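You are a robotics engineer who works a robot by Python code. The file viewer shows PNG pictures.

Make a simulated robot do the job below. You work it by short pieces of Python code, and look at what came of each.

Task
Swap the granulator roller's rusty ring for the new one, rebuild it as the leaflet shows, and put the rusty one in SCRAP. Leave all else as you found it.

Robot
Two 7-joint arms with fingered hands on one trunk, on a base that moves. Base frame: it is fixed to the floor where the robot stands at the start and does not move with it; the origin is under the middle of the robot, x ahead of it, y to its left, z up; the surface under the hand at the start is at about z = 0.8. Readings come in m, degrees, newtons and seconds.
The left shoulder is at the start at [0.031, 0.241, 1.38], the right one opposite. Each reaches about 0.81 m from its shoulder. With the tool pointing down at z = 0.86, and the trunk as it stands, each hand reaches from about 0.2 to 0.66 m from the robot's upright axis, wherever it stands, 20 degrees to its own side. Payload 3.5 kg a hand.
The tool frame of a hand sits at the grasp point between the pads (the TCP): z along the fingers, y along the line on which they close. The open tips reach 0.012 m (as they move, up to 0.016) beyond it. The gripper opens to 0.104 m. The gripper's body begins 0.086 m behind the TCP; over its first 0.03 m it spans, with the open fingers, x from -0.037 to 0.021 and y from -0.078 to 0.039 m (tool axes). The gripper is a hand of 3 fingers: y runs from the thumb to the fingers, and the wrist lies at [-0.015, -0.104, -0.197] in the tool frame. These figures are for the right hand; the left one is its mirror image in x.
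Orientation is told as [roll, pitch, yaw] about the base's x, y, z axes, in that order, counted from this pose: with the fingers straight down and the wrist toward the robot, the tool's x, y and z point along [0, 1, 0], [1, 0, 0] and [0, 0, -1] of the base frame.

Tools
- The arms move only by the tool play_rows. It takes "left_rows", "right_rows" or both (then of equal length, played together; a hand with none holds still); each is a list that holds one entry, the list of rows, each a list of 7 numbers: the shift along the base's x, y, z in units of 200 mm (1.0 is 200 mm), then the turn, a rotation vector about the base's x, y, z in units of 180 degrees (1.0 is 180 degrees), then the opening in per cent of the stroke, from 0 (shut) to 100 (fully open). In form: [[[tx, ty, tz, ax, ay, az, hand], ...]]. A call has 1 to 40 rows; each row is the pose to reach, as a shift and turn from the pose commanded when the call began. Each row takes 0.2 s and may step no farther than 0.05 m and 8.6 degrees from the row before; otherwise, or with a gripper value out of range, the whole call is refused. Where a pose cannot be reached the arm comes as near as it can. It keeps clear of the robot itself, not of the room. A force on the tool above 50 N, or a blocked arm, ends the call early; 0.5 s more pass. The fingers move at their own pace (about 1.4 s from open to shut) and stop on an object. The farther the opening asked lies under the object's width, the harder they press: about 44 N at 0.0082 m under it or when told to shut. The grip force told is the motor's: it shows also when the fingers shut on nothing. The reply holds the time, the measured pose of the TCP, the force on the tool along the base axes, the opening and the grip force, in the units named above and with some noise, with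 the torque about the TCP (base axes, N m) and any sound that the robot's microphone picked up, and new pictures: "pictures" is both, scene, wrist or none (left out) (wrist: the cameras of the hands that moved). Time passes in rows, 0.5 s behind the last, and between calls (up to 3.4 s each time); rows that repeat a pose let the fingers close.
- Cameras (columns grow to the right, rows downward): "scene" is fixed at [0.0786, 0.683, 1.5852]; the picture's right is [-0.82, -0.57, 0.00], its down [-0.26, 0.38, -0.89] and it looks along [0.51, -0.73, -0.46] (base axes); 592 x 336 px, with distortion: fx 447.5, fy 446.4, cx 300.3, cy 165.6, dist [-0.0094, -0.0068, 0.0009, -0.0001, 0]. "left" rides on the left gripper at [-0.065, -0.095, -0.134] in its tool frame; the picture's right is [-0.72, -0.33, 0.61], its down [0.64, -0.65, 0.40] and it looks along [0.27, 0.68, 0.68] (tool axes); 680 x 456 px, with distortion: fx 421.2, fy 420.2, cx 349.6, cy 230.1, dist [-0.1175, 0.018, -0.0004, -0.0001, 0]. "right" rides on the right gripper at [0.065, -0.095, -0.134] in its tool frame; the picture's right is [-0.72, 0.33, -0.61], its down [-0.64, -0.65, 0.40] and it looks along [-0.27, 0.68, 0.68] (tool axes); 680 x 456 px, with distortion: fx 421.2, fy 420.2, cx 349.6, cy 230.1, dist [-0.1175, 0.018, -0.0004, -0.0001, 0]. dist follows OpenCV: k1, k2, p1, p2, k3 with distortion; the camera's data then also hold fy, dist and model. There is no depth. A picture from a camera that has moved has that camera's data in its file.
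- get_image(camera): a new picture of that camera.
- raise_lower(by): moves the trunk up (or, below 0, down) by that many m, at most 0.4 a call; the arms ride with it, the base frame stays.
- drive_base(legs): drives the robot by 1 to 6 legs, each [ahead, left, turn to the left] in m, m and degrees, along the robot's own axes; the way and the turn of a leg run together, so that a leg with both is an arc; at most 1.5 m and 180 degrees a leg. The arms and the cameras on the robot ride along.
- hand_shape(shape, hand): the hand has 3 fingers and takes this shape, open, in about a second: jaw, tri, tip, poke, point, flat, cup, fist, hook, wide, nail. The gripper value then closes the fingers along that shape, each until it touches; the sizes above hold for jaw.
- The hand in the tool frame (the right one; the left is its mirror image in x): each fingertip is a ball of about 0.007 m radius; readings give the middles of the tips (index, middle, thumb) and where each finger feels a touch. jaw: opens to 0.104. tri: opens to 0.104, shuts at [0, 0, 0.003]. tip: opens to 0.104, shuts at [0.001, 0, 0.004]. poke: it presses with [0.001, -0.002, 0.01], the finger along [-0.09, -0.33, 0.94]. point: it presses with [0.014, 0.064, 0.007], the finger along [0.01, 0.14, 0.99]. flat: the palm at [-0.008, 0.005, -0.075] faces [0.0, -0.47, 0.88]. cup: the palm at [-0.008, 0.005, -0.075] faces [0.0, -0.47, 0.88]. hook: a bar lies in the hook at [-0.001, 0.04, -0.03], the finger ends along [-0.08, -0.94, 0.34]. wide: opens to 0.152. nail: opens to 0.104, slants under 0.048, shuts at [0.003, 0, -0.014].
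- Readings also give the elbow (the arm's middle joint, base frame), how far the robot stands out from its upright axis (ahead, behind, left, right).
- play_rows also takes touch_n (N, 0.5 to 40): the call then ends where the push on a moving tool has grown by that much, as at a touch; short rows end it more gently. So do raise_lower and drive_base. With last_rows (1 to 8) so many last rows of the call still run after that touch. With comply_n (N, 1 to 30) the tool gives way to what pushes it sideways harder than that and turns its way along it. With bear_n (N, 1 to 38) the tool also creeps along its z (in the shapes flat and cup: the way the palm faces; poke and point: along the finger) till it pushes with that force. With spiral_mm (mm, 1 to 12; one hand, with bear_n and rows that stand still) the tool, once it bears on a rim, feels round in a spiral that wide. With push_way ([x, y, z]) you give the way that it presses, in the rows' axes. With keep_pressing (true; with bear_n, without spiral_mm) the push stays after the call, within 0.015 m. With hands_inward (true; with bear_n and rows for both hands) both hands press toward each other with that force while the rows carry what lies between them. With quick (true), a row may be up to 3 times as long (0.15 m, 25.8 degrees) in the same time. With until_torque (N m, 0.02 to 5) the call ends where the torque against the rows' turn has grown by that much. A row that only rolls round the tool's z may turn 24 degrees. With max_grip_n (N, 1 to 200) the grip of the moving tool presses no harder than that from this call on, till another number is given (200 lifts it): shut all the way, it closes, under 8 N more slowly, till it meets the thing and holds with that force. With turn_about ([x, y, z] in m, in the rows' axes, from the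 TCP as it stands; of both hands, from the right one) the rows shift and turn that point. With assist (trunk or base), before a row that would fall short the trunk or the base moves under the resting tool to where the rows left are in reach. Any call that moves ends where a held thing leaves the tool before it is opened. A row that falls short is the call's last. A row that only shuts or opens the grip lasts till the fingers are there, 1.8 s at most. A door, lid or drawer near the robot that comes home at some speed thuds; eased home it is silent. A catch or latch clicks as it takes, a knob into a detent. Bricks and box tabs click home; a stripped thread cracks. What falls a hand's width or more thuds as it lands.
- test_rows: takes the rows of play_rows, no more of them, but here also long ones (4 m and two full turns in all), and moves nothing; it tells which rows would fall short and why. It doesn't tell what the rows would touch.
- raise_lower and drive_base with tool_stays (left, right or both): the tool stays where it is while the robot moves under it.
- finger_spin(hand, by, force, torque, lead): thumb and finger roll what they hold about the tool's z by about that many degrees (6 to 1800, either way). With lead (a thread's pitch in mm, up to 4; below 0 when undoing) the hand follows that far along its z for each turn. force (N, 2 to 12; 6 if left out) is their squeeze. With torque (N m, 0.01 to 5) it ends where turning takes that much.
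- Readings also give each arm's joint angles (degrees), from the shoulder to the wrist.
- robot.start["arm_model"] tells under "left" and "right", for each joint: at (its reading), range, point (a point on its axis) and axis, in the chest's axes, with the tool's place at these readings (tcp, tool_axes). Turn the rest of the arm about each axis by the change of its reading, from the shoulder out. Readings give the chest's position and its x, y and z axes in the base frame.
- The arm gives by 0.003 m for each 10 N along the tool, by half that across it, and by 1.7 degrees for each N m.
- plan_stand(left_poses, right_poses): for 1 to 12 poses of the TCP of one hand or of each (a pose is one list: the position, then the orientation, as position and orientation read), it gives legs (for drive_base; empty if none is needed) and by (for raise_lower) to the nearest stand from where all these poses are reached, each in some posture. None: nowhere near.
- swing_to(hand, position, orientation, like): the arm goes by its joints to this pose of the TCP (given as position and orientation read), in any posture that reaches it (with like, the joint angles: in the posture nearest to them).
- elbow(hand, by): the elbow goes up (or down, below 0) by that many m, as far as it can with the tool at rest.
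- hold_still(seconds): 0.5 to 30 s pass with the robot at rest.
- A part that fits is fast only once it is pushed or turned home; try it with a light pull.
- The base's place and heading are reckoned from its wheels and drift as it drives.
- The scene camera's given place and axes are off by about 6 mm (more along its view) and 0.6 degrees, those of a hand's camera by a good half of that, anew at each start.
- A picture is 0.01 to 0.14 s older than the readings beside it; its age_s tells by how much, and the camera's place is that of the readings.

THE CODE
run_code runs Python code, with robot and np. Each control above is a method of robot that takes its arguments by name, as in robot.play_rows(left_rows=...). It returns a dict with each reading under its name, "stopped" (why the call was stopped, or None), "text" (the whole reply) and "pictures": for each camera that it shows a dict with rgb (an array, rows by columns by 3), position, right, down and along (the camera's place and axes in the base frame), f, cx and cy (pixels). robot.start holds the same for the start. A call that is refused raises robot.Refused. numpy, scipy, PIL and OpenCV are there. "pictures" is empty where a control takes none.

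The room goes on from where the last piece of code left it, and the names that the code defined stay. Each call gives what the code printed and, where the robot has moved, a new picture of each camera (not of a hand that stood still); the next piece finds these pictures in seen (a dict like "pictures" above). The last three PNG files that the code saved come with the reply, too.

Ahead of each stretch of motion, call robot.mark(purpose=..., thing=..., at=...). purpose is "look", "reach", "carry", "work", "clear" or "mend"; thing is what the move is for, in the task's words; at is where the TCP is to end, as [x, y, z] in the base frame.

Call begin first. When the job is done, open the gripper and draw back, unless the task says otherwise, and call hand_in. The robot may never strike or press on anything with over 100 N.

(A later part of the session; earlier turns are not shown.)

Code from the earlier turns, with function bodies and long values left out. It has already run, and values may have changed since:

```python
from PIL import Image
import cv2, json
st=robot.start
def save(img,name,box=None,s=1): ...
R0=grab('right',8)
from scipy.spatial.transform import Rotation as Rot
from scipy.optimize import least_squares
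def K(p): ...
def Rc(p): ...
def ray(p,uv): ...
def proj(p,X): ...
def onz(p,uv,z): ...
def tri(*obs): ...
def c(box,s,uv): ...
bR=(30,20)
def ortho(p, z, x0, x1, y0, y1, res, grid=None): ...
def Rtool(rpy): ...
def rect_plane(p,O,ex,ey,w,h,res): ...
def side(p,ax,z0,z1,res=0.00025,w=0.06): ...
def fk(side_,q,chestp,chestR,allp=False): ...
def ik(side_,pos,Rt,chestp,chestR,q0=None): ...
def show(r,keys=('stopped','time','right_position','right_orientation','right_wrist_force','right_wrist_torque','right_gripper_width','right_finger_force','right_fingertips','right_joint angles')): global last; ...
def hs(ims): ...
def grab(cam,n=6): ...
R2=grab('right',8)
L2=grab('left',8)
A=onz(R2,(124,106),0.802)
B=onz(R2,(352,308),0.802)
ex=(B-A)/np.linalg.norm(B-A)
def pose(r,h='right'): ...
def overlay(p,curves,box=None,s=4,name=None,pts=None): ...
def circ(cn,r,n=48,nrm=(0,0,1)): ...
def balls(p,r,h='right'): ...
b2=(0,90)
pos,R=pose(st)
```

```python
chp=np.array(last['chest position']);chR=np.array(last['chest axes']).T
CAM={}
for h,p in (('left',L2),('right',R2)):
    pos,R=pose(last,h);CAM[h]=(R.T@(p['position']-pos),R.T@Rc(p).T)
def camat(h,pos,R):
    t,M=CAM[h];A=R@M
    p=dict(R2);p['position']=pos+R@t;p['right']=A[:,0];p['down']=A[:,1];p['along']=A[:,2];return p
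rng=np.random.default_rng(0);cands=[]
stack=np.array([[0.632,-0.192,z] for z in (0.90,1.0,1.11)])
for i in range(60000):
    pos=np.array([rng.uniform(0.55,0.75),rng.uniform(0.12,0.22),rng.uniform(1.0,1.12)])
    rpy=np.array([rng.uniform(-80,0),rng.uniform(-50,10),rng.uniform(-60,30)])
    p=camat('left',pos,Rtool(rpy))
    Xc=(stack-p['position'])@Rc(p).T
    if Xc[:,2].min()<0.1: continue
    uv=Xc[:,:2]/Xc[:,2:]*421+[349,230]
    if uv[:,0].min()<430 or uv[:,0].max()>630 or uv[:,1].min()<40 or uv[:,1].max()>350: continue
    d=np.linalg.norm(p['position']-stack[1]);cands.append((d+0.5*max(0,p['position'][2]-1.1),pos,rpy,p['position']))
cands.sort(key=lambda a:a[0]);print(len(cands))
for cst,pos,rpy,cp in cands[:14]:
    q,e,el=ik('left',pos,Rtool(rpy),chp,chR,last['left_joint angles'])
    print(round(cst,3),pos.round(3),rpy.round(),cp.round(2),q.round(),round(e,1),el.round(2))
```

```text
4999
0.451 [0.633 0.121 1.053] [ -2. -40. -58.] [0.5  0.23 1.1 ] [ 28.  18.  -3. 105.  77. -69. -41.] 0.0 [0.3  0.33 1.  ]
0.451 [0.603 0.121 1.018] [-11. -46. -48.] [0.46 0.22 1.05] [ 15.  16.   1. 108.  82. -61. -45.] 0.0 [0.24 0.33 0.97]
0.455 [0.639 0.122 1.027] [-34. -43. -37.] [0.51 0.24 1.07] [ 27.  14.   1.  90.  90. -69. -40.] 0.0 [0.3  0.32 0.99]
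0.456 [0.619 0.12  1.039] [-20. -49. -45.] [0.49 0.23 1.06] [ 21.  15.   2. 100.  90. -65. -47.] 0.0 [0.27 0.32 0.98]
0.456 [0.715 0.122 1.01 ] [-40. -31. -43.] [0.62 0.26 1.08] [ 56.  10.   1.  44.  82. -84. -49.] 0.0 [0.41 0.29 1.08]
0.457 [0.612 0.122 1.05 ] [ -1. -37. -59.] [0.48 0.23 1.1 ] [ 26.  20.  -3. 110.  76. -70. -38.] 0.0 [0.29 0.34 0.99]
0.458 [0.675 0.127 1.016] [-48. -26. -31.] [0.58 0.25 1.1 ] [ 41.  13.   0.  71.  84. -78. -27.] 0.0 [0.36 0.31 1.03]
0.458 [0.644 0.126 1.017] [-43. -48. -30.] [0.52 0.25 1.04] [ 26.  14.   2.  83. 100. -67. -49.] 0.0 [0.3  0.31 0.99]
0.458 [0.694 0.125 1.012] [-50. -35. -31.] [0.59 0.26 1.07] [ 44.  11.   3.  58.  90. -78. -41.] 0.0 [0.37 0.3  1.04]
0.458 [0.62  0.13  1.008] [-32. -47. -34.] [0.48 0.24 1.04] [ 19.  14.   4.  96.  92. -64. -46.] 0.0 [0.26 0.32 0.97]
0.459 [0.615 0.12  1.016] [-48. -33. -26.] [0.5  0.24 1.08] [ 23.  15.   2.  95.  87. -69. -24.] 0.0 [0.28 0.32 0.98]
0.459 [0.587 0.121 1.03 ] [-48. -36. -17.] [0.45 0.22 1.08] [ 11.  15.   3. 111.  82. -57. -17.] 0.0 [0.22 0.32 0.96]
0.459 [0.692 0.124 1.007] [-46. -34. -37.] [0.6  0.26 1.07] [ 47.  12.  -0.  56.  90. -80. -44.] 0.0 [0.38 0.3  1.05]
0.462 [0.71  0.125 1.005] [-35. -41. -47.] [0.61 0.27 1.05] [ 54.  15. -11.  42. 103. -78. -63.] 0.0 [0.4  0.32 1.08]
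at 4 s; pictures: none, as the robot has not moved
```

```python
from scipy.spatial.transform import Slerp
LOG=[]
def pct(w): return float(np.clip(w/0.104*100,0,100))
def mkpath(p0,R0_,g0,wps,v=0.04,w=7.0,blend=0.03,n=None,ease=True):
    # wps: list of (pos, R or None, grip or None); returns list of (pos,R,g)
    Ps=[np.array(p0,float)];Rs=[R0_];Gs=[g0]
    for p,R,g in wps:
        Ps.append(np.array(p,float));Rs.append(Rs[-1] if R is None else R);Gs.append(Gs[-1] if g is None else g)
    V=np.array([np.r_[P_,Rot.from_matrix(R@Rs[0].T).as_rotvec(),G] for P_,R,G in zip(Ps,Rs,Gs)])
    pts=[V[0]]
    for i in range(1,len(V)-1):
        la=np.linalg.norm(V[i,:3]-V[i-1,:3]);lb=np.linalg.norm(V[i+1,:3]-V[i,:3])
        b=blend[i-1] if np.ndim(blend) else blend
        a=V[i]+(V[i-1]-V[i])*min(0.5,b/max(la,1e-9));e=V[i]+(V[i+1]-V[i])*min(0.5,b/max(lb,1e-9))
        for t in np.linspace(0,1,12): pts.append((1-t)**2*a+2*t*(1-t)*V[i]+t*t*e)
    pts.append(V[-1]);pts=np.array(pts);d=np.diff(pts,axis=0)
    cost=np.maximum(np.linalg.norm(d[:,:3],axis=1)/v,np.degrees(np.linalg.norm(d[:,3:6],axis=1))/w)+1e-6
    s=np.r_[0,np.cumsum(cost)];T=s[-1]
    ramp=2.0 if ease else 0
    if n is None: n=max(1,int(np.ceil(T+min(ramp,T))))
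    rp=min(ramp,n/2);tt=np.linspace(0,n,2001)
    vel=np.minimum(1,np.minimum(tt,n-tt)/rp) if rp>0 else np.ones_like(tt)
    u=np.cumsum(vel);u=u/u[-1];us=np.interp(np.arange(1,n+1),tt,u)*T
    out=np.array([np.interp(us,s,pts[:,k]) for k in range(7)]).T
    return out  # abs pos, rotvec from start, grip
def torows(out,p0): return [[*(map(float,(o[:3]-p0)/0.2)),*(map(float,o[3:6]/np.pi)),float(np.clip(o[6],0,100))] for o in out]
def brief(r,h='right'):
    global last
    last=r;LOG.append({k:v for k,v in r.items() if k!='pictures'})
    skip=('left_' if h=='right' else 'zzz','trunk','robot x','stands','chest','right_shape')
    print(' | '.join(l for l in r['text'].split('\n') if not l.startswith(skip)))
robot.mark(purpose='reach',thing='roller nut',at=[0.633,-0.192,1.10])
r=robot.hand_shape(shape='tip',hand='right');brief(r)
pR,RR=pose(last);pL,RL=pose(last,'left')
oL=mkpath(pL,RL,100,[([0.60,0.16,1.06],Rtool([-10,-40,-50]),None)])
oR=mkpath(pR,RR,100,[([0.625,-0.205,1.125],None,None),([0.633,-0.192,1.10],Rtool([0,0,0]),pct(0.062))],n=len(oL))
print(len(oL),robot.test_rows(left_rows=[torows(oL,pL)],right_rows=[torows(oR,pR)])['text'])
```

```text
time: 5.1 | right_position: [0.569, -0.3363, 1.1469] | right_orientation: [0.0, 0.0, 0.2] | right_wrist_force: [-0.1, 0.5, 0.2] | right_wrist_torque: [-0.01, 0.01, 0.0] | right_gripper_width: 0.0977 | right_finger_force: 0.1 | right_fingertips: [[0.0005, 0.0576, 0.0017], [-0.0089, -0.0033, -0.0423], [-0.0004, -0.0587, 0.0021]] | right_joint angles: [51.9, 53.5, -11.4, 122.0, 58.6, -108.4, 33.6] | right_elbow: [0.319, -0.4806, 1.1432]
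12 every row is in reach
left fingertips at the last pose, as now bent (base frame): [[0.624, 0.121, 1.095], [0.639, 0.129, 1.093], [0.571, 0.193, 1.02]]
right fingertips at the last pose, as now bent (base frame): [[0.69, -0.192, 1.098], [0.628, -0.201, 1.144], [0.572, -0.192, 1.098]]
at 5 s; pictures: scene, right
```

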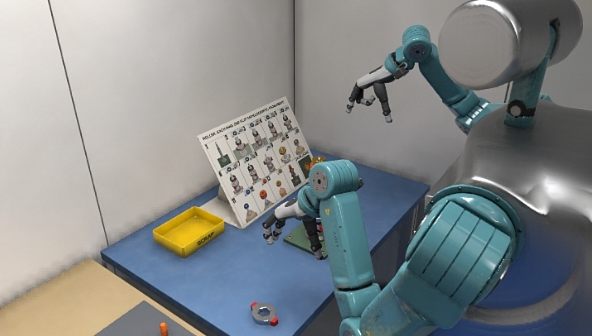

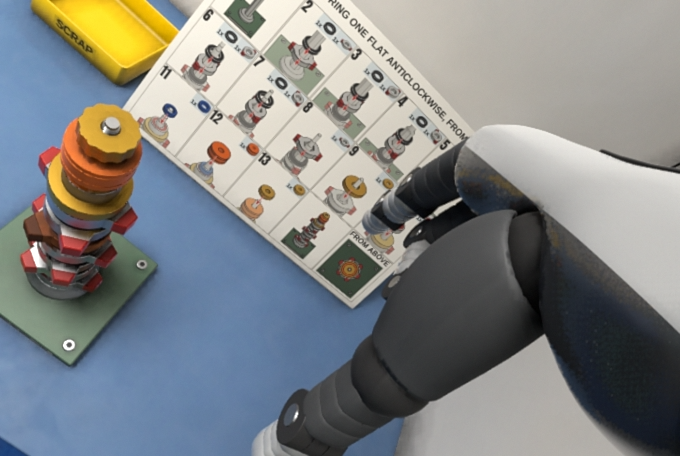

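```python
robot.mark(purpose='reach',thing='roller nut',at=[0.633,-0.192,1.10])
r=robot.play_rows(left_rows=[torows(oL,pL)],right_rows=[torows(oR,pR)]);show(r)
R3=grab('right');L3=grab('left');r3=r
for h,p in (('left',L3),('right',R3)):
    pos,R=pose(r,h);print(R.T@(p['position']-pos),(R.T@Rc(p).T).ravel())
overlay(R3,balls(R3,r)+[np.array([[0.633,-0.192,1.06]])],(130,160,450,456),3.5,'a.png')
Image.fromarray(side(L3,(0.633,-0.192),0.88,1.14)).save('b.png')
```

```text
time: 8.3
left_position: [0.6004, 0.1598, 1.0597]
left_orientation: [-10.0, -40.2, -49.9]
left_wrist_force: [-0.1, 0.5, 0.9]
left_wrist_torque: [0.0, 0.01, 0.02]
left_gripper_width: 0.1038
left_finger_force: 0.0
left_shape: jaw
left_fingertips: [[-0.0061, 0.058, 0.0037], [0.0119, 0.0598, 0.0038], [0.0004, -0.0593, 0.0014]]
left_joint angles: [21.2, 26.7, 1.3, 111.7, 84.1, -65.6, -33.7]
left_elbow: [0.2672, 0.3751, 0.9995]
right_position: [0.6331, -0.1924, 1.1006]
right_orientation: [0.0, 0.0, 0.2]
right_wrist_force: [0.1, 0.0, 0.6]
right_wrist_torque: [0.02, -0.01, 0.0]
right_gripper_width: 0.0618
right_finger_force: 0.0
right_shape: tip
right_fingertips: [[-0.0003, 0.0353, 0.004], [-0.0092, -0.0037, -0.0483], [-0.0002, -0.039, 0.0029]]
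right_joint angles: [67.9, 37.2, -44.5, 113.3, 45.0, -102.4, 50.3]
right_elbow: [0.399, -0.4074, 1.1522]
left joints allow a turn about the tool's z of: [160.0, -100.0]
right joints allow a turn about the tool's z of: [150.0, -150.0]
trunk travel left (down, up): [-0.345, 0.409]
robot x, y, heading: [0.1131, -0.0034, -0.1]
stands out: [0.576, 0.24, 0.441, 0.481]
chest position: [0.1455, 0.001, 1.2518]
chest axes: [[0.9955, 0.0011, -0.0943], [-0.0011, 1.0, 0.0], [0.0943, 0.0001, 0.9955]]
[-0.0654 -0.095  -0.1358] [-0.7194  0.6409  0.2676 -0.3274 -0.6528  0.6831  0.6125  0.4039  0.6795]
[ 0.0652 -0.0952 -0.1347] [-0.7183 -0.6408 -0.271   0.3246 -0.6532  0.6841 -0.6154  0.4034  0.6771]
at 8 s; pictures: scene, right, left, a.png, b.png
```

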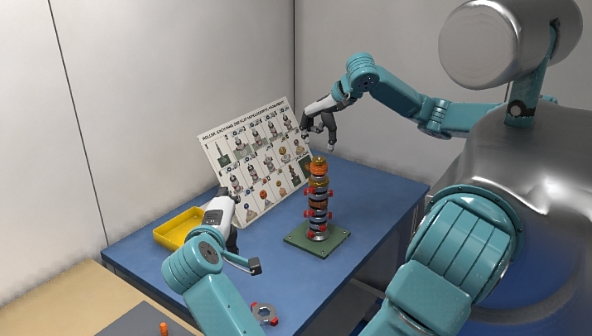

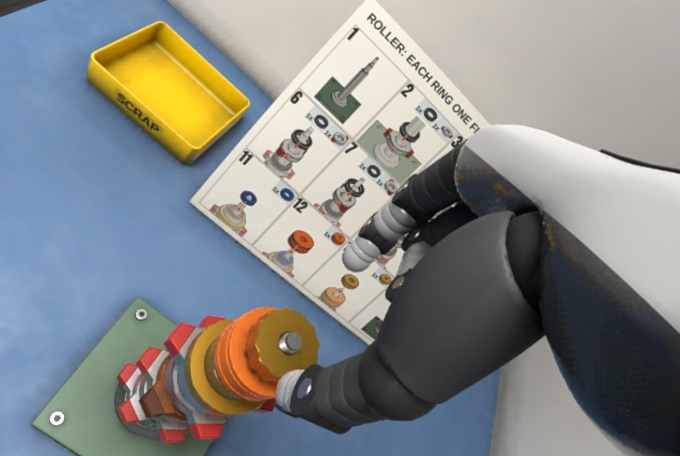

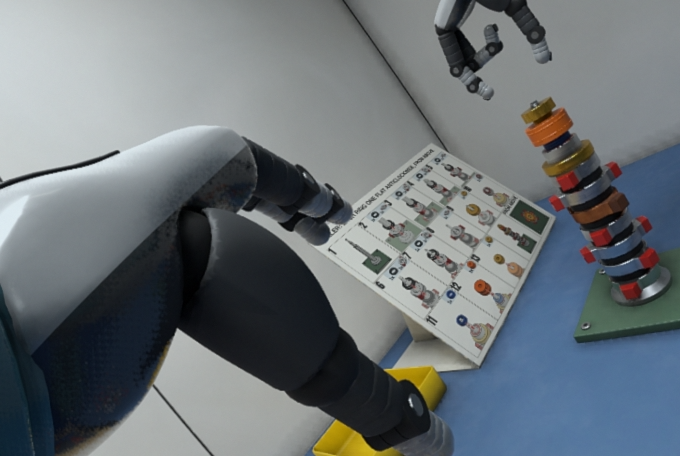

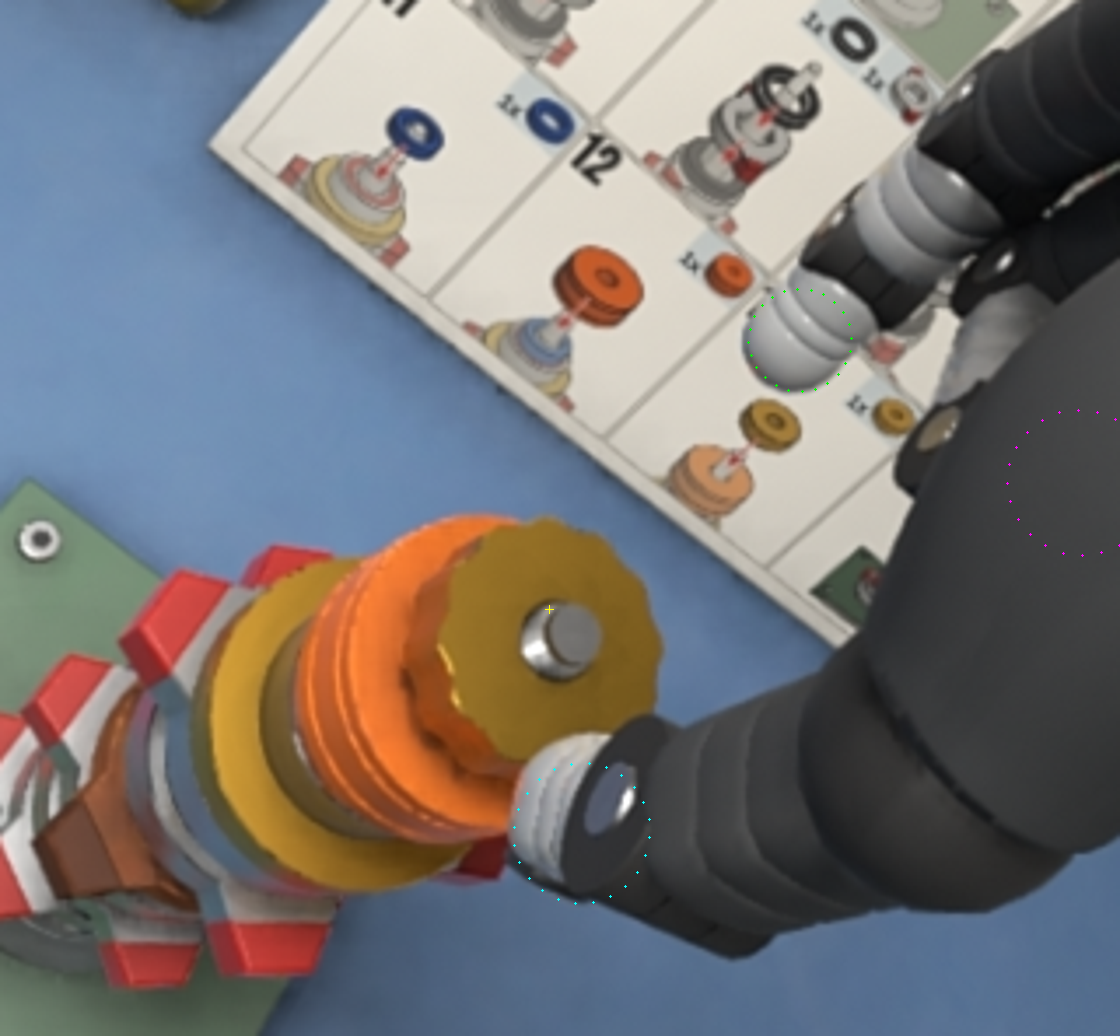

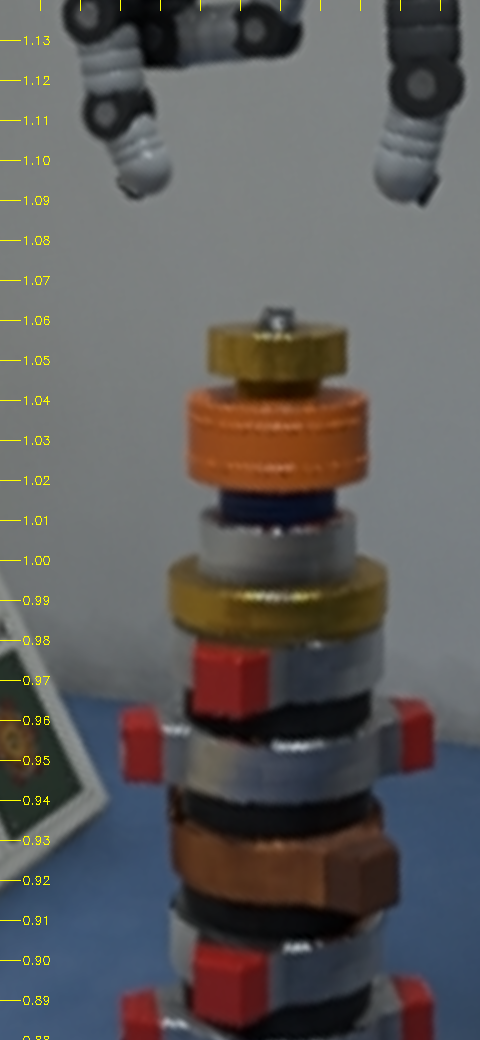

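```python
S3=grab('scene')
save(L3['rgb'],'a.png',(430,0,680,200),5)
save(L3['rgb'],'b.png',(420,180,680,400),5)
save(S3['rgb'],'c.png',(270,100,370,265),7)
print(tri((R2,c(b2,4.5,(505,148))),(R3,c((130,160),3.5,(573,635)))))
```

```text
(array([ 0.6302, -0.1954,  1.0639]), [array([-0.3,  0.2]), array([ 0.3, -0.3])])
at 8 s; pictures: a.png, b.png, c.png
```

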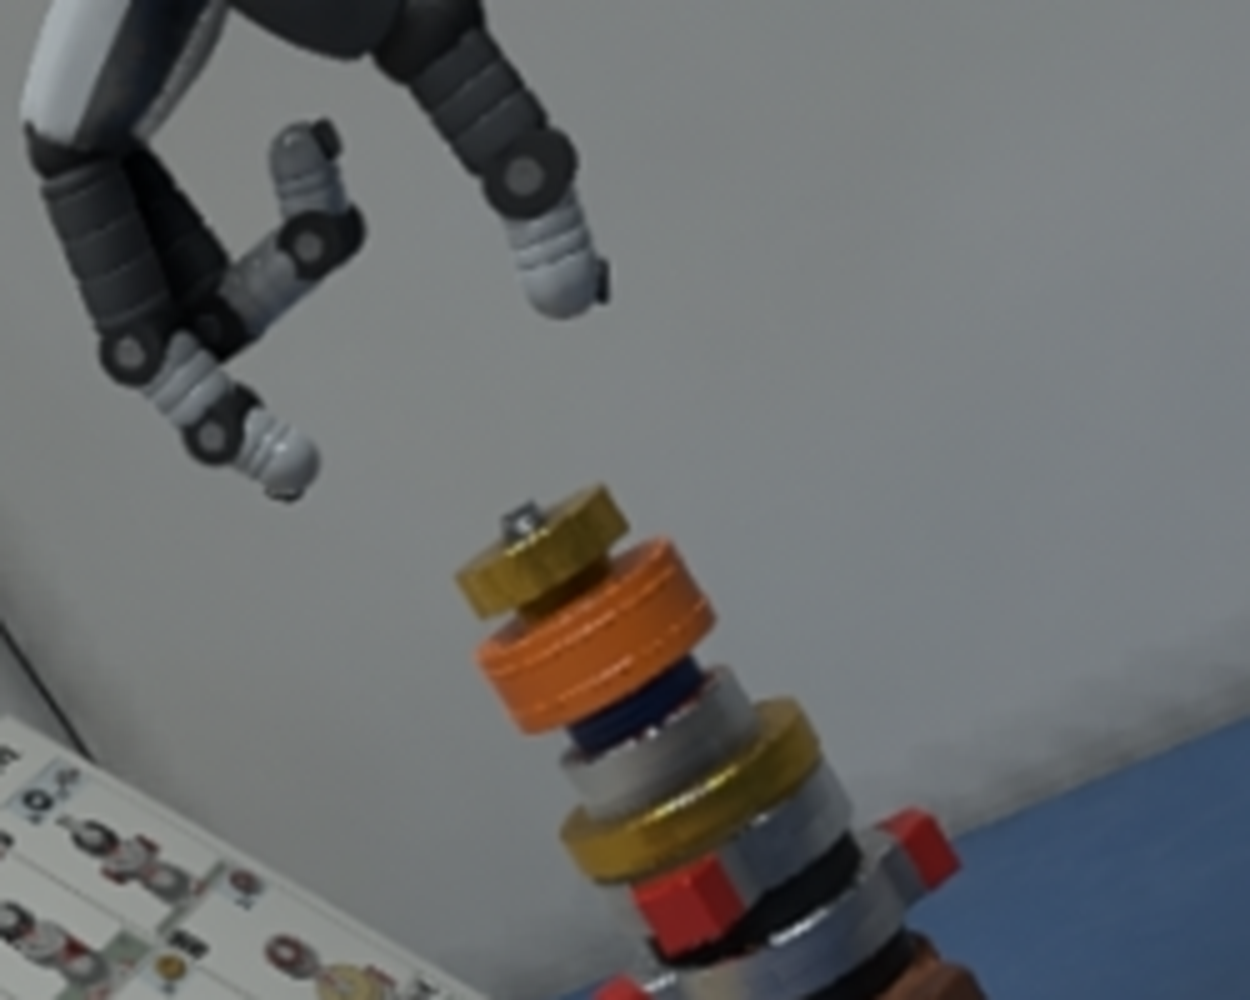

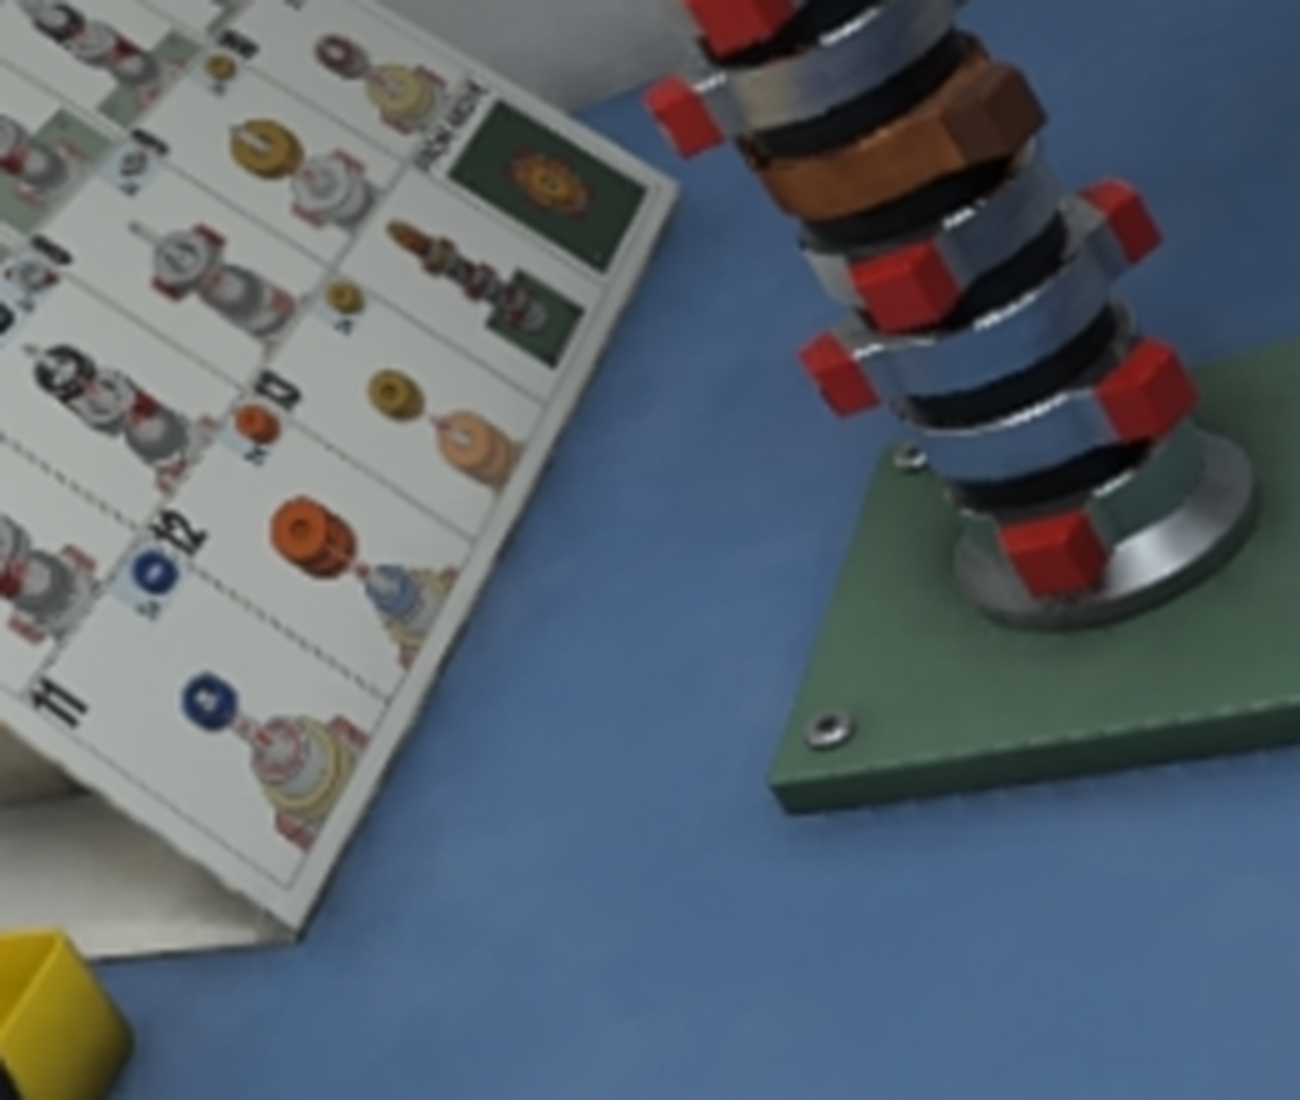

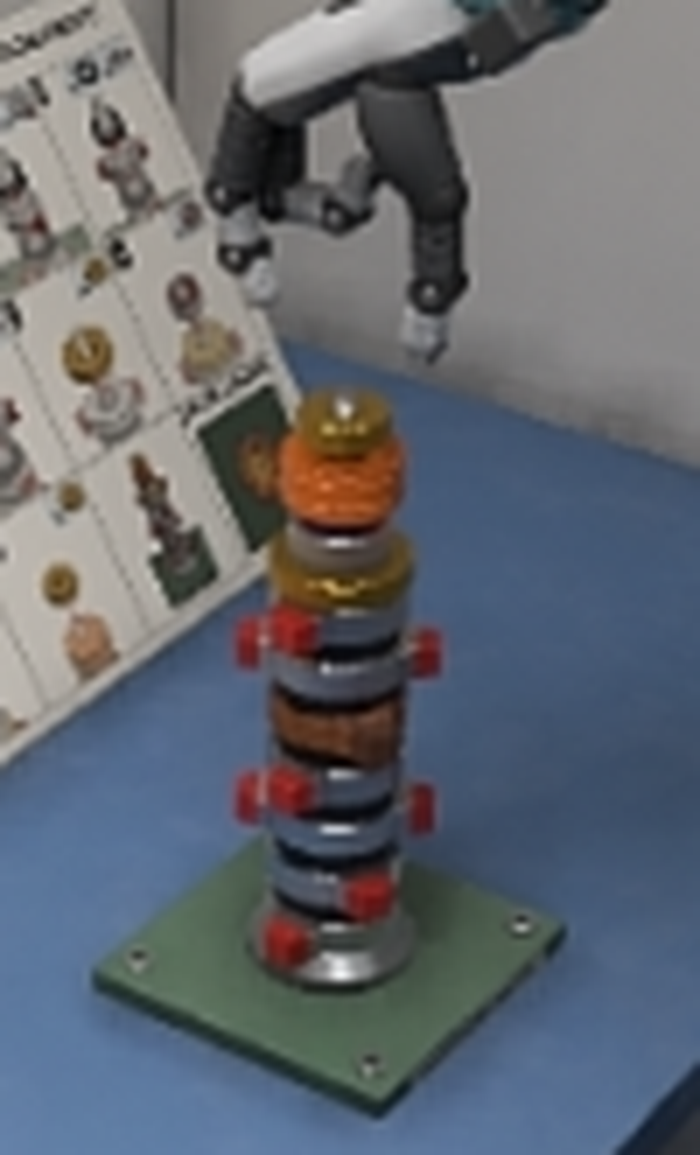

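```python
def corr(p,x):
    q=dict(p);R=Rc(p).T;R2_=R@Rot.from_rotvec(x[3:6]).as_matrix()
    q['position']=np.array(p['position'])+R@x[:3];q['right']=R2_[:,0];q['down']=R2_[:,1];q['along']=R2_[:,2];return q
def blob(p,uv,rad=3,dark=True):
    g=cv2.cvtColor(p['rgb'],cv2.COLOR_RGB2GRAY).astype(float);u,v=uv
    for i in range(6):
        Y,X=np.mgrid[int(v)-8:int(v)+9,int(u)-8:int(u)+9];m=((X-u)**2+(Y-v)**2<=rad**2)
        G=g[Y,X];w=(G[m].max()-G)**2*m if dark else (G-G[m].min())**2*m
        u,v=(w*X).sum()/w.sum(),(w*Y).sum()/w.sum()
    return (u,v)
bA=((430,0),5);bB=((420,180),5);bC=((270,100),7);bD=((130,160),3.5);bE=((230,160),4)
cc=lambda b,uv:c(b[0],b[1],uv)
views={'R2':(R2,'right'),'R3':(R3,'right'),'L3':(L3,'left'),'S3':(S3,'scene'),'L2':(L2,'left')}
obs={'top':{'R2':c(b2,4.5,(505,148)),'R3':cc(bD,(573,635)),'L3':cc(bA,(519,507)),'S3':cc(bC,(344,402))},
'bfl':{'R3':cc(bD,(39,538)),'L3':cc(bB,(829,725)),'S3':cc(bC,(137,959)),'L2':blob(L2,(578,62),2.5)},
'bnl':{'R3':blob(R3,(57,418),3),'S3':cc(bC,(370,1064))},
'bnr':{'R2':c(b2,4.5,(312,1145)),'S3':cc(bC,(521,922))},
'bfr':{'R2':c(b2,4.5,(641,781)),'L3':cc(bB,(911,456))},
'oh':{'R3':cc(bD,(605,277)),'L3':cc(bB,(301,528))},
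'bi':{'R3':cc(bD,(549,121)),'L3':cc(bB,(154,572)),'R2':blob(R2,(204,106),5)},
'gh':{'R3':cc(bD,(775,420)),'L3':cc(bB,(388,391)),'R2':cc(bE,(153,124))},
'gi':{'R3':cc(bD,(893,414)),'L3':cc(bB,(344,297)),'R2':cc(bE,(278,119)),'S3':cc(bC,(71,497))},
'oi':{'R3':cc(bD,(729,274)),'L3':cc(bB,(256,424))},
'fa':{'R2':cc(bE,(479,437)),'L3':cc(bB,(547,183))}}
pos,R=pose(r3);tips=[pos+R@t for t in np.array(r3['right_fingertips'])]
known=[('R3',tips[0],cc(bD,(798,339))),('R3',tips[2],cc(bD,(578,832))),('L3',tips[0],cc(bA,(288,458))),('L3',tips[2],cc(bA,(560,284))),('L3',tips[1],cc(bA,(298,150))),('S3',tips[0],cc(bC,(262,287))),('S3',tips[2],cc(bC,(424,338)))]
names=list(obs);X0=np.array([tri(*[(views[v][0],uv) for v,uv in obs[n].items()])[0] for n in names])
def unpack(x):
    C={'right':x[:6],'left':x[6:12],'scene':x[12:18]}
    V={v:corr(corr(p,C[h]),x[18+6*i:24+6*i]) for i,(v,(p,h)) in enumerate(views.items())}
    return C,V,x[18+6*len(views):].reshape(-1,3)
def res(x):
    C,V,X=unpack(x);o=[]
    for n,Xp in zip(names,X):
        for v,uv in obs[n].items(): o+=list((proj(V[v],Xp)[0]-uv)/0.5)
    for v,Xp,uv in known: o+=list((proj(V[v],Xp)[0]-uv)/(1.2 if v=='R3' else 0.7))
    sg=np.r_[[0.002]*3,[0.004]*3];o+=list(x[:6]/sg)+list(x[6:12]/sg)+list(x[12:18]/sg/1.8)
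    o+=list(x[18:18+6*len(views)]/np.tile([0.0003]*3+[0.0007]*3,len(views)))
    D=dict(zip(names,X));bs=np.array([D[k] for k in('bfl','bnl','bnr','bfr')])
    o+=list((bs[:,2]-bs[:,2].mean())/0.0003)+list((bs[:,:2].mean(0)-D['top'][:2])/0.0003)
    return np.array(o)
s=least_squares(res,np.r_[np.zeros(18+6*len(views)),X0.ravel()],x_scale=0.001,loss='soft_l1')
C,V,X=unpack(s.x);print(C,np.round(s.fun[:70],1));print(dict(zip(names,X.round(4))))
CC=C;AX=X[0,:2].copy()
Image.fromarray(hs([side(V['L3'],AX,0.88,1.12,0.0002),side(V['R3'],AX,0.88,1.12,0.0002)])).save('a.png')
```

```text
{'right': array([ 0.0003,  0.0001,  0.0015, -0.0031, -0.0016,  0.0008]), 'left': array([-0.0007,  0.002 , -0.0024, -0.0063, -0.0086, -0.0007]), 'scene': array([ 0.0008,  0.0006,  0.    , -0.0072, -0.0009, -0.0051])} [-0.2  1.  -0.1 -0.4 -2.7  0.   0.2 -1.3 -0.  -0.3  0.2  0.4  0.2  0.1  0.4 -0.1 -0.1 -0.1  0.6 -0.3 -0.   0.3 -0.6  0.2  0.  -0.5  0.4 -0.6 -0.
  0.1 -0.2 -0.   0.1  0.   0.3  0.1 -0.  -0.2  0.   0.3  0.   0.1  0.1 -0.3 -0.2  1.3 -0.8 -0.   0.1 -0.3 -0.3  0.2 -0.1  0.2 -0.3 -0.   0.  -0.
  0.   0.   0.4 -0.8  0.4  0.1 -3.1  2.9  2.7 -4.9  0.7  0.7]
{'top': array([ 0.6309, -0.1963,  1.062 ]), 'bfl': array([ 0.6876, -0.1408,  0.8134]), 'bnl': array([ 0.5749, -0.14  ,  0.8133]), 'bnr': array([ 0.5742, -0.2515,  0.8133]), 'bfr': array([ 0.6872, -0.2528,  0.8132]), 'oh': array([ 0.8568, -0.23  ,  0.8538]), 'bi': array([ 0.8717, -0.1797,  0.8784]), 'gh': array([ 0.8583, -0.3116,  0.8525]), 'gi': array([ 0.873 , -0.3409,  0.879 ]), 'oi': array([ 0.8728, -0.2604,  0.8787]), 'fa': array([ 0.8542, -0.4731,  0.8436])}
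at 8 s; pictures: a.png
```

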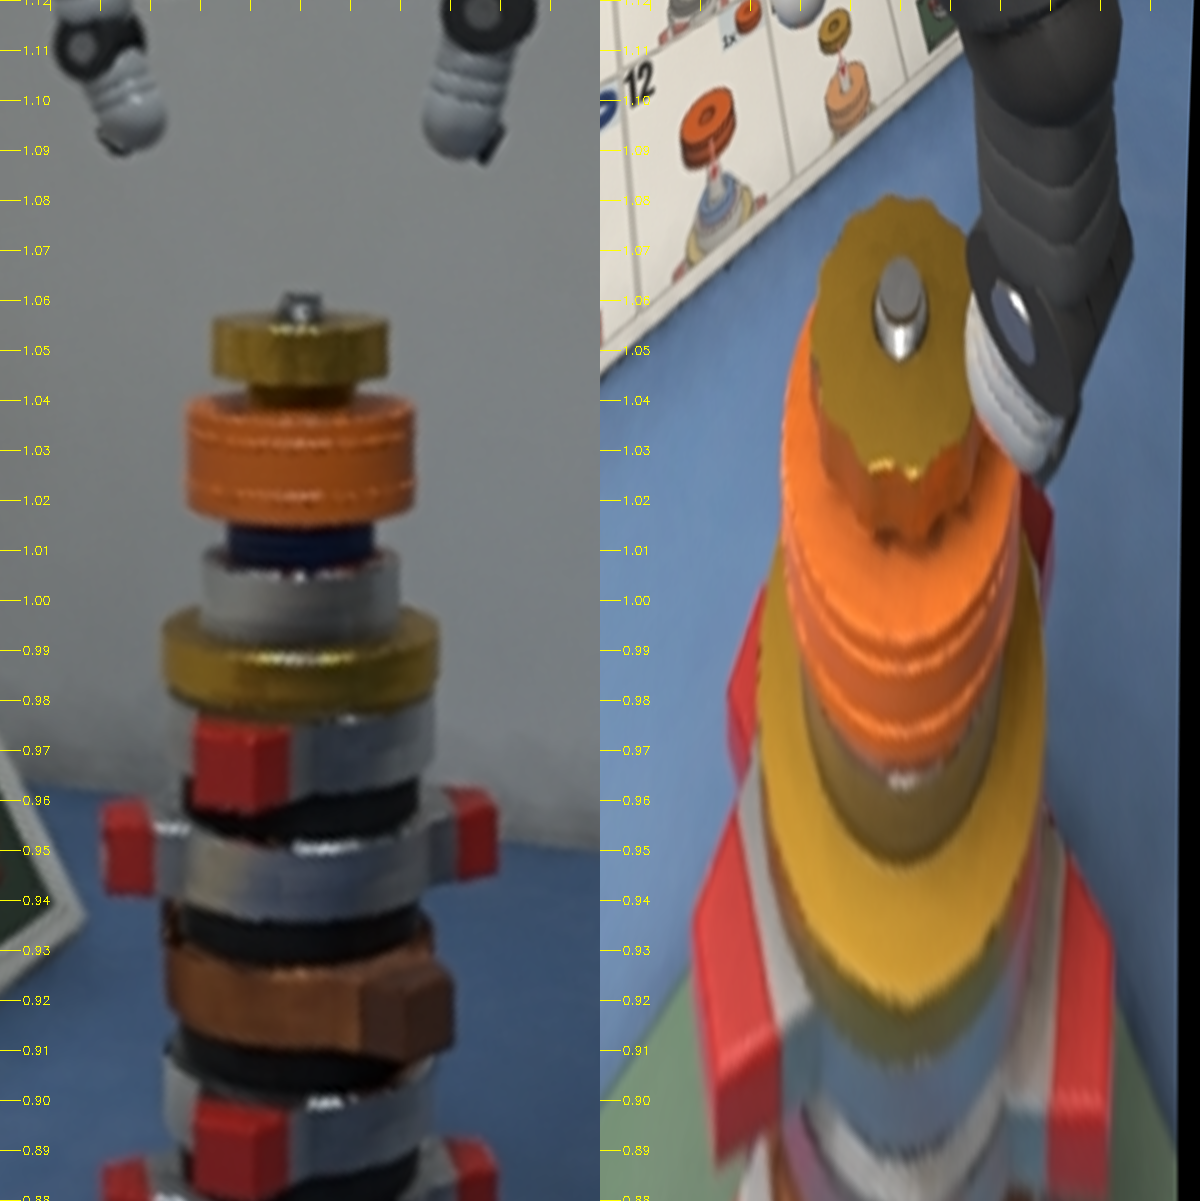

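```python
xL=s.x[18+12:24+12].copy()
def fixL(p): return corr(corr(p,CC['left']),xL)
def fixR(p): return corr(p,CC['right'])
pa=fixL(r3['pictures']['left']);pb=fixL(seen['left'])
print(pa['position'],pb['position'],V['L3']['position'],pa['age_s'],pb['age_s'])
Image.fromarray(np.vstack([overlay(p,balls(p,r3),(450,10,570,110),6) for p in (pa,pb)])).save('a.png')
pa=fixR(r3['pictures']['right']);pb=fixR(seen['right'])
Image.fromarray(hs([overlay(p,balls(p,r3),(260,220,400,430),5) for p in (pa,pb)])).save('b.png')
```

```text
Traceback (most recent call last):
  File "code18", line 5, in <module>
    pa=fixL(r3['pictures']['left']);pb=fixL(seen['left'])
            ~~~~~~~~~~~~~~^^^^^^^^
KeyError: 'left'
at 8 s; pictures: none, as the robot has not moved
```

```python
print(r3['pictures'].keys(),seen.keys())
pb=fixL(L3);pc=fixR(R3)
overlay(pb,balls(pb,r3),(450,10,570,110),9,'a.png')
overlay(pc,balls(pc,r3),(260,220,400,430),5,'b.png');
```

```text
dict_keys([]) dict_keys(['scene', 'right', 'left'])
at 8 s; pictures: a.png, b.png
```

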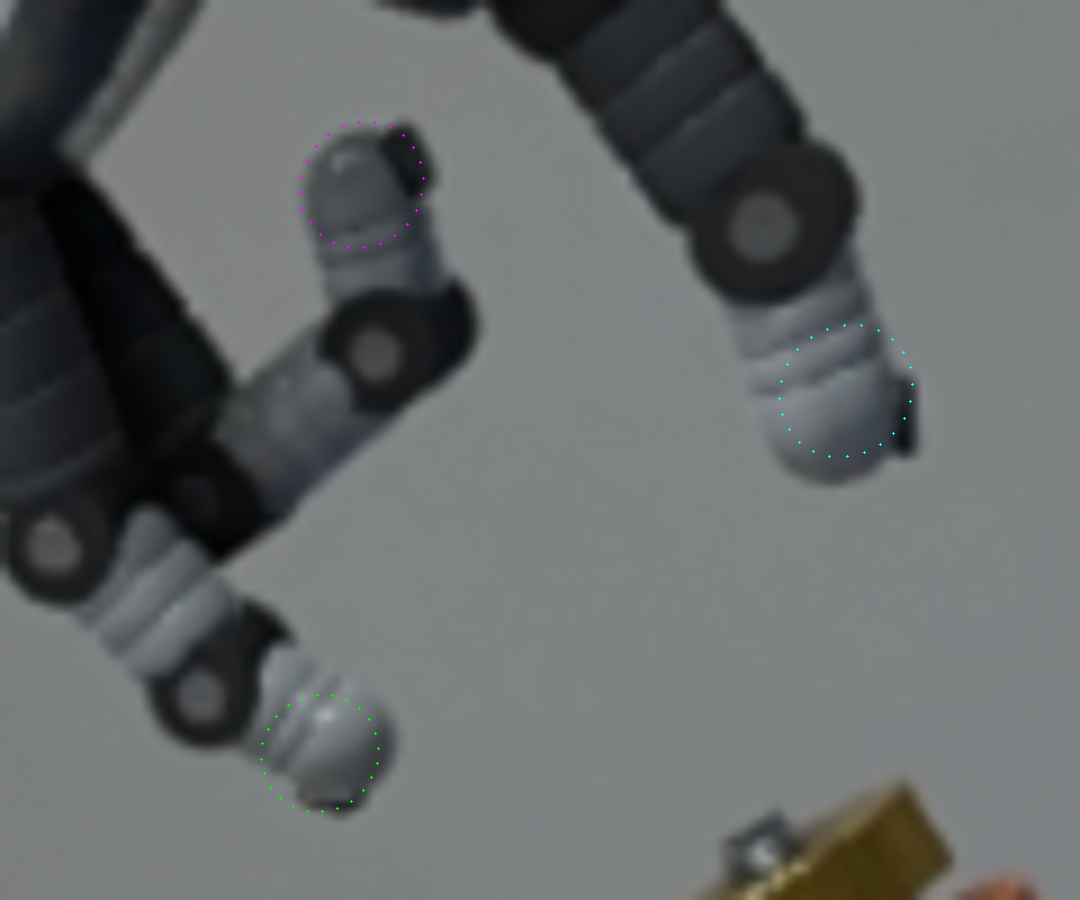

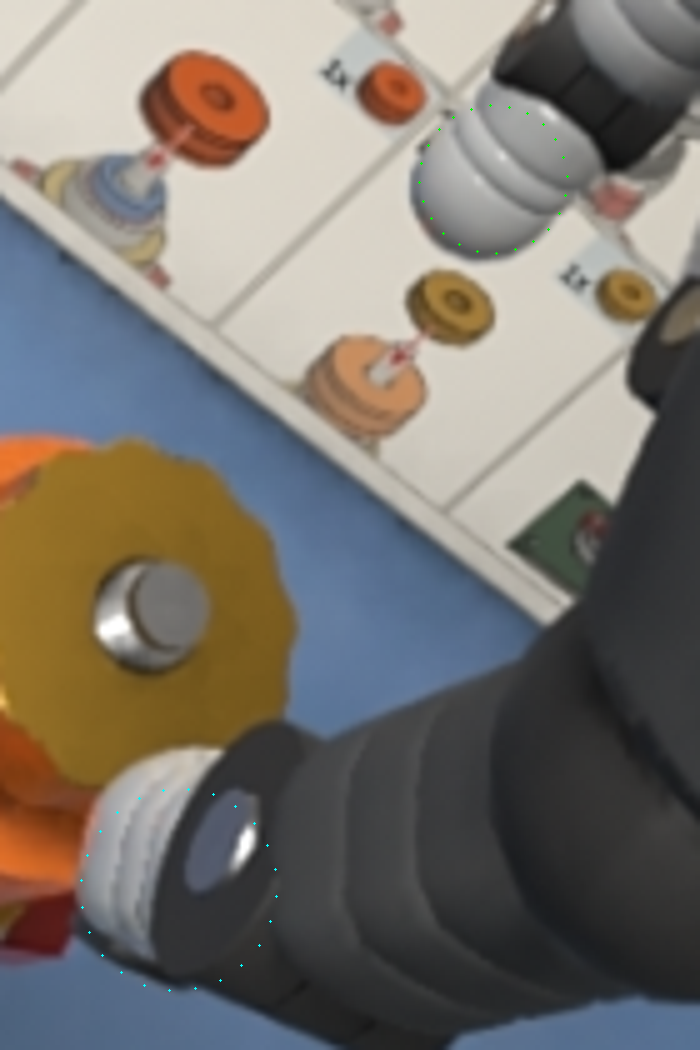

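```python
CMD={'p':np.array([0.633,-0.192,1.10]),'R':Rtool([0,0,0]),'g':pct(0.062)}
def go(wps,v=0.04,w=7.0,blend=0.03,n=None,hold=0,frm=None,ease=True,**kw):
    # right hand; shifts count from the tracked commanded pose
    p0,R0_,g0=CMD['p'],CMD['R'],CMD['g']
    out=mkpath(p0,R0_,g0,wps,v,w,blend,n,ease)
    if hold: out=np.vstack([out]+[out[-1:]]*hold)
    r=robot.play_rows(right_rows=[torows(out,p0)],**kw);brief(r)
    CMD['g']=out[-1,6]
    if r['stopped']:
        CMD['p'],CMD['R']=pose(r);print('STOPPED',r['stopped'])
    else:
        CMD['p']=out[-1,:3].copy();CMD['R']=Rot.from_rotvec(out[-1,3:6]).as_matrix()@R0_
        print('  err mm',np.round((pose(r)[0]-CMD['p'])*1000,1),'deg',np.round(Rot.from_matrix(pose(r)[1]@CMD['R'].T).as_rotvec(degrees=True),1))
    return r
AX=np.array([0.6306,-0.1959])
robot.mark(purpose='reach',thing='roller nut',at=[0.6316,-0.1959,1.055])
r=go([([AX[0]+0.001,AX[1],1.08],None,None),([AX[0]+0.001,AX[1],1.055],None,pct(0.05))],v=0.015)
def look(z0=0.96,z1=1.12,box=(200,180,460,440),n=4,name='a.png'):
    global Rn,Ln
    Rn=fixR(grab('right',n));Ln=fixL(grab('left',n))
    a=side(Ln,AX,z0,z1,0.0002,0.055);b=overlay(Rn,[],box,3)
    Image.fromarray(hs([a,b])).save(name)
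look();R4=grab('right');r4=r
```

```text
time: 9.9 | right_position: [0.6317, -0.1969, 1.0556] | right_orientation: [0.0, 0.0, 0.2] | right_wrist_force: [-0.5, -0.9, 0.6] | right_wrist_torque: [0.0, -0.04, -0.01] | right_gripper_width: 0.0474 | right_finger_force: 0.0 | right_fingertips: [[-0.0007, 0.0309, 0.0041], [-0.0092, -0.0038, -0.0467], [0.0006, -0.0327, 0.0032]] | right_joint angles: [61.6, 39.3, -46.0, 114.6, 41.0, -96.9, 50.8] | right_elbow: [0.379, -0.4162, 1.1279] | right joints allow a turn about the tool's z of: [140.0, -200.0]
  err mm [ 0.1 -1.   0.6] deg [0.  0.  0.2]
at 10 s; pictures: scene, right, a.png
```

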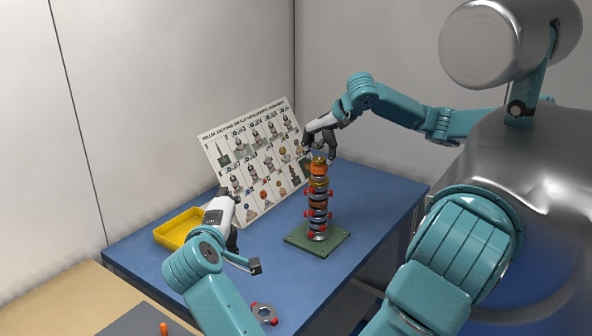

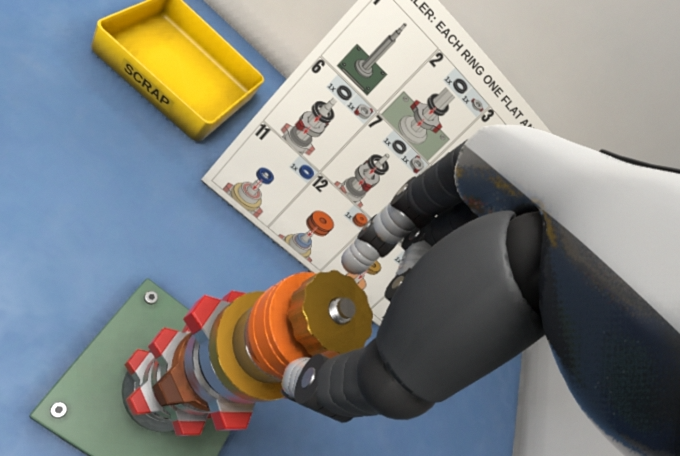

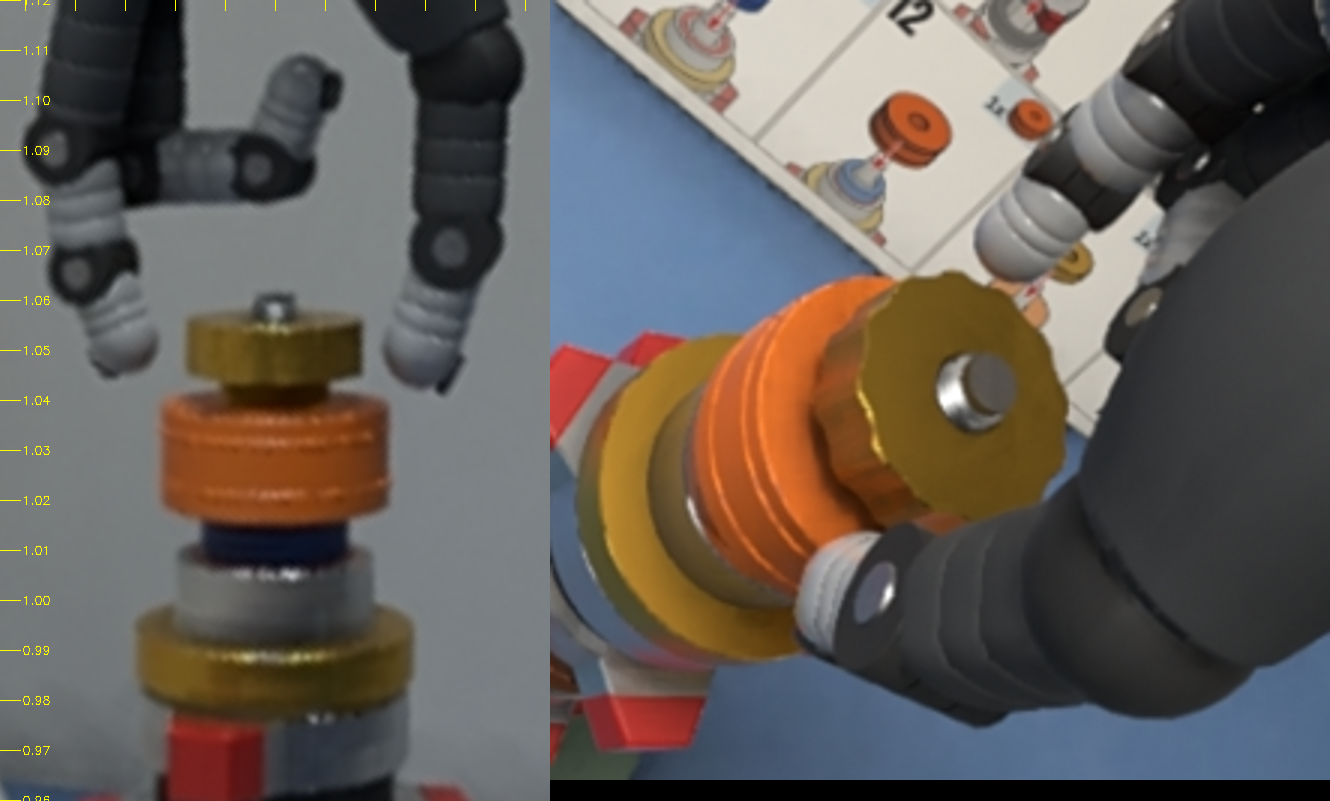

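```python
robot.mark(purpose='work',thing='roller nut',at=[0.6316,-0.1959,1.0565])
L4=Ln
r=robot.finger_spin(hand='right',by=-360,force=8,torque=0.8,lead=-1.5);brief(r)
look()
```

```text
time: 37.9 | right_position: [0.6295, -0.2059, 1.0592] | right_orientation: [-0.3, -0.4, -180.0] | right_wrist_force: [0.8, 0.2, -0.5] | right_mean force: [0.08, -0.64, 0.17] | right_wrist_torque: [0.0, 0.0, 0.0] | right_gripper_width: 0.0398 | right_finger_force: 0.1 | right_fingertips: [[-0.0001, 0.0281, 0.0038], [-0.0092, -0.0038, -0.0467], [-0.0002, -0.0285, 0.0027]] | right_joint angles: [105.9, 9.1, -124.6, 35.3, 136.9, -115.5, -157.8] | right_elbow: [0.4671, -0.2634, 1.2838] | fingers rolled: -360.0 | strokes: 3
at 38 s; pictures: scene, right, a.png
```

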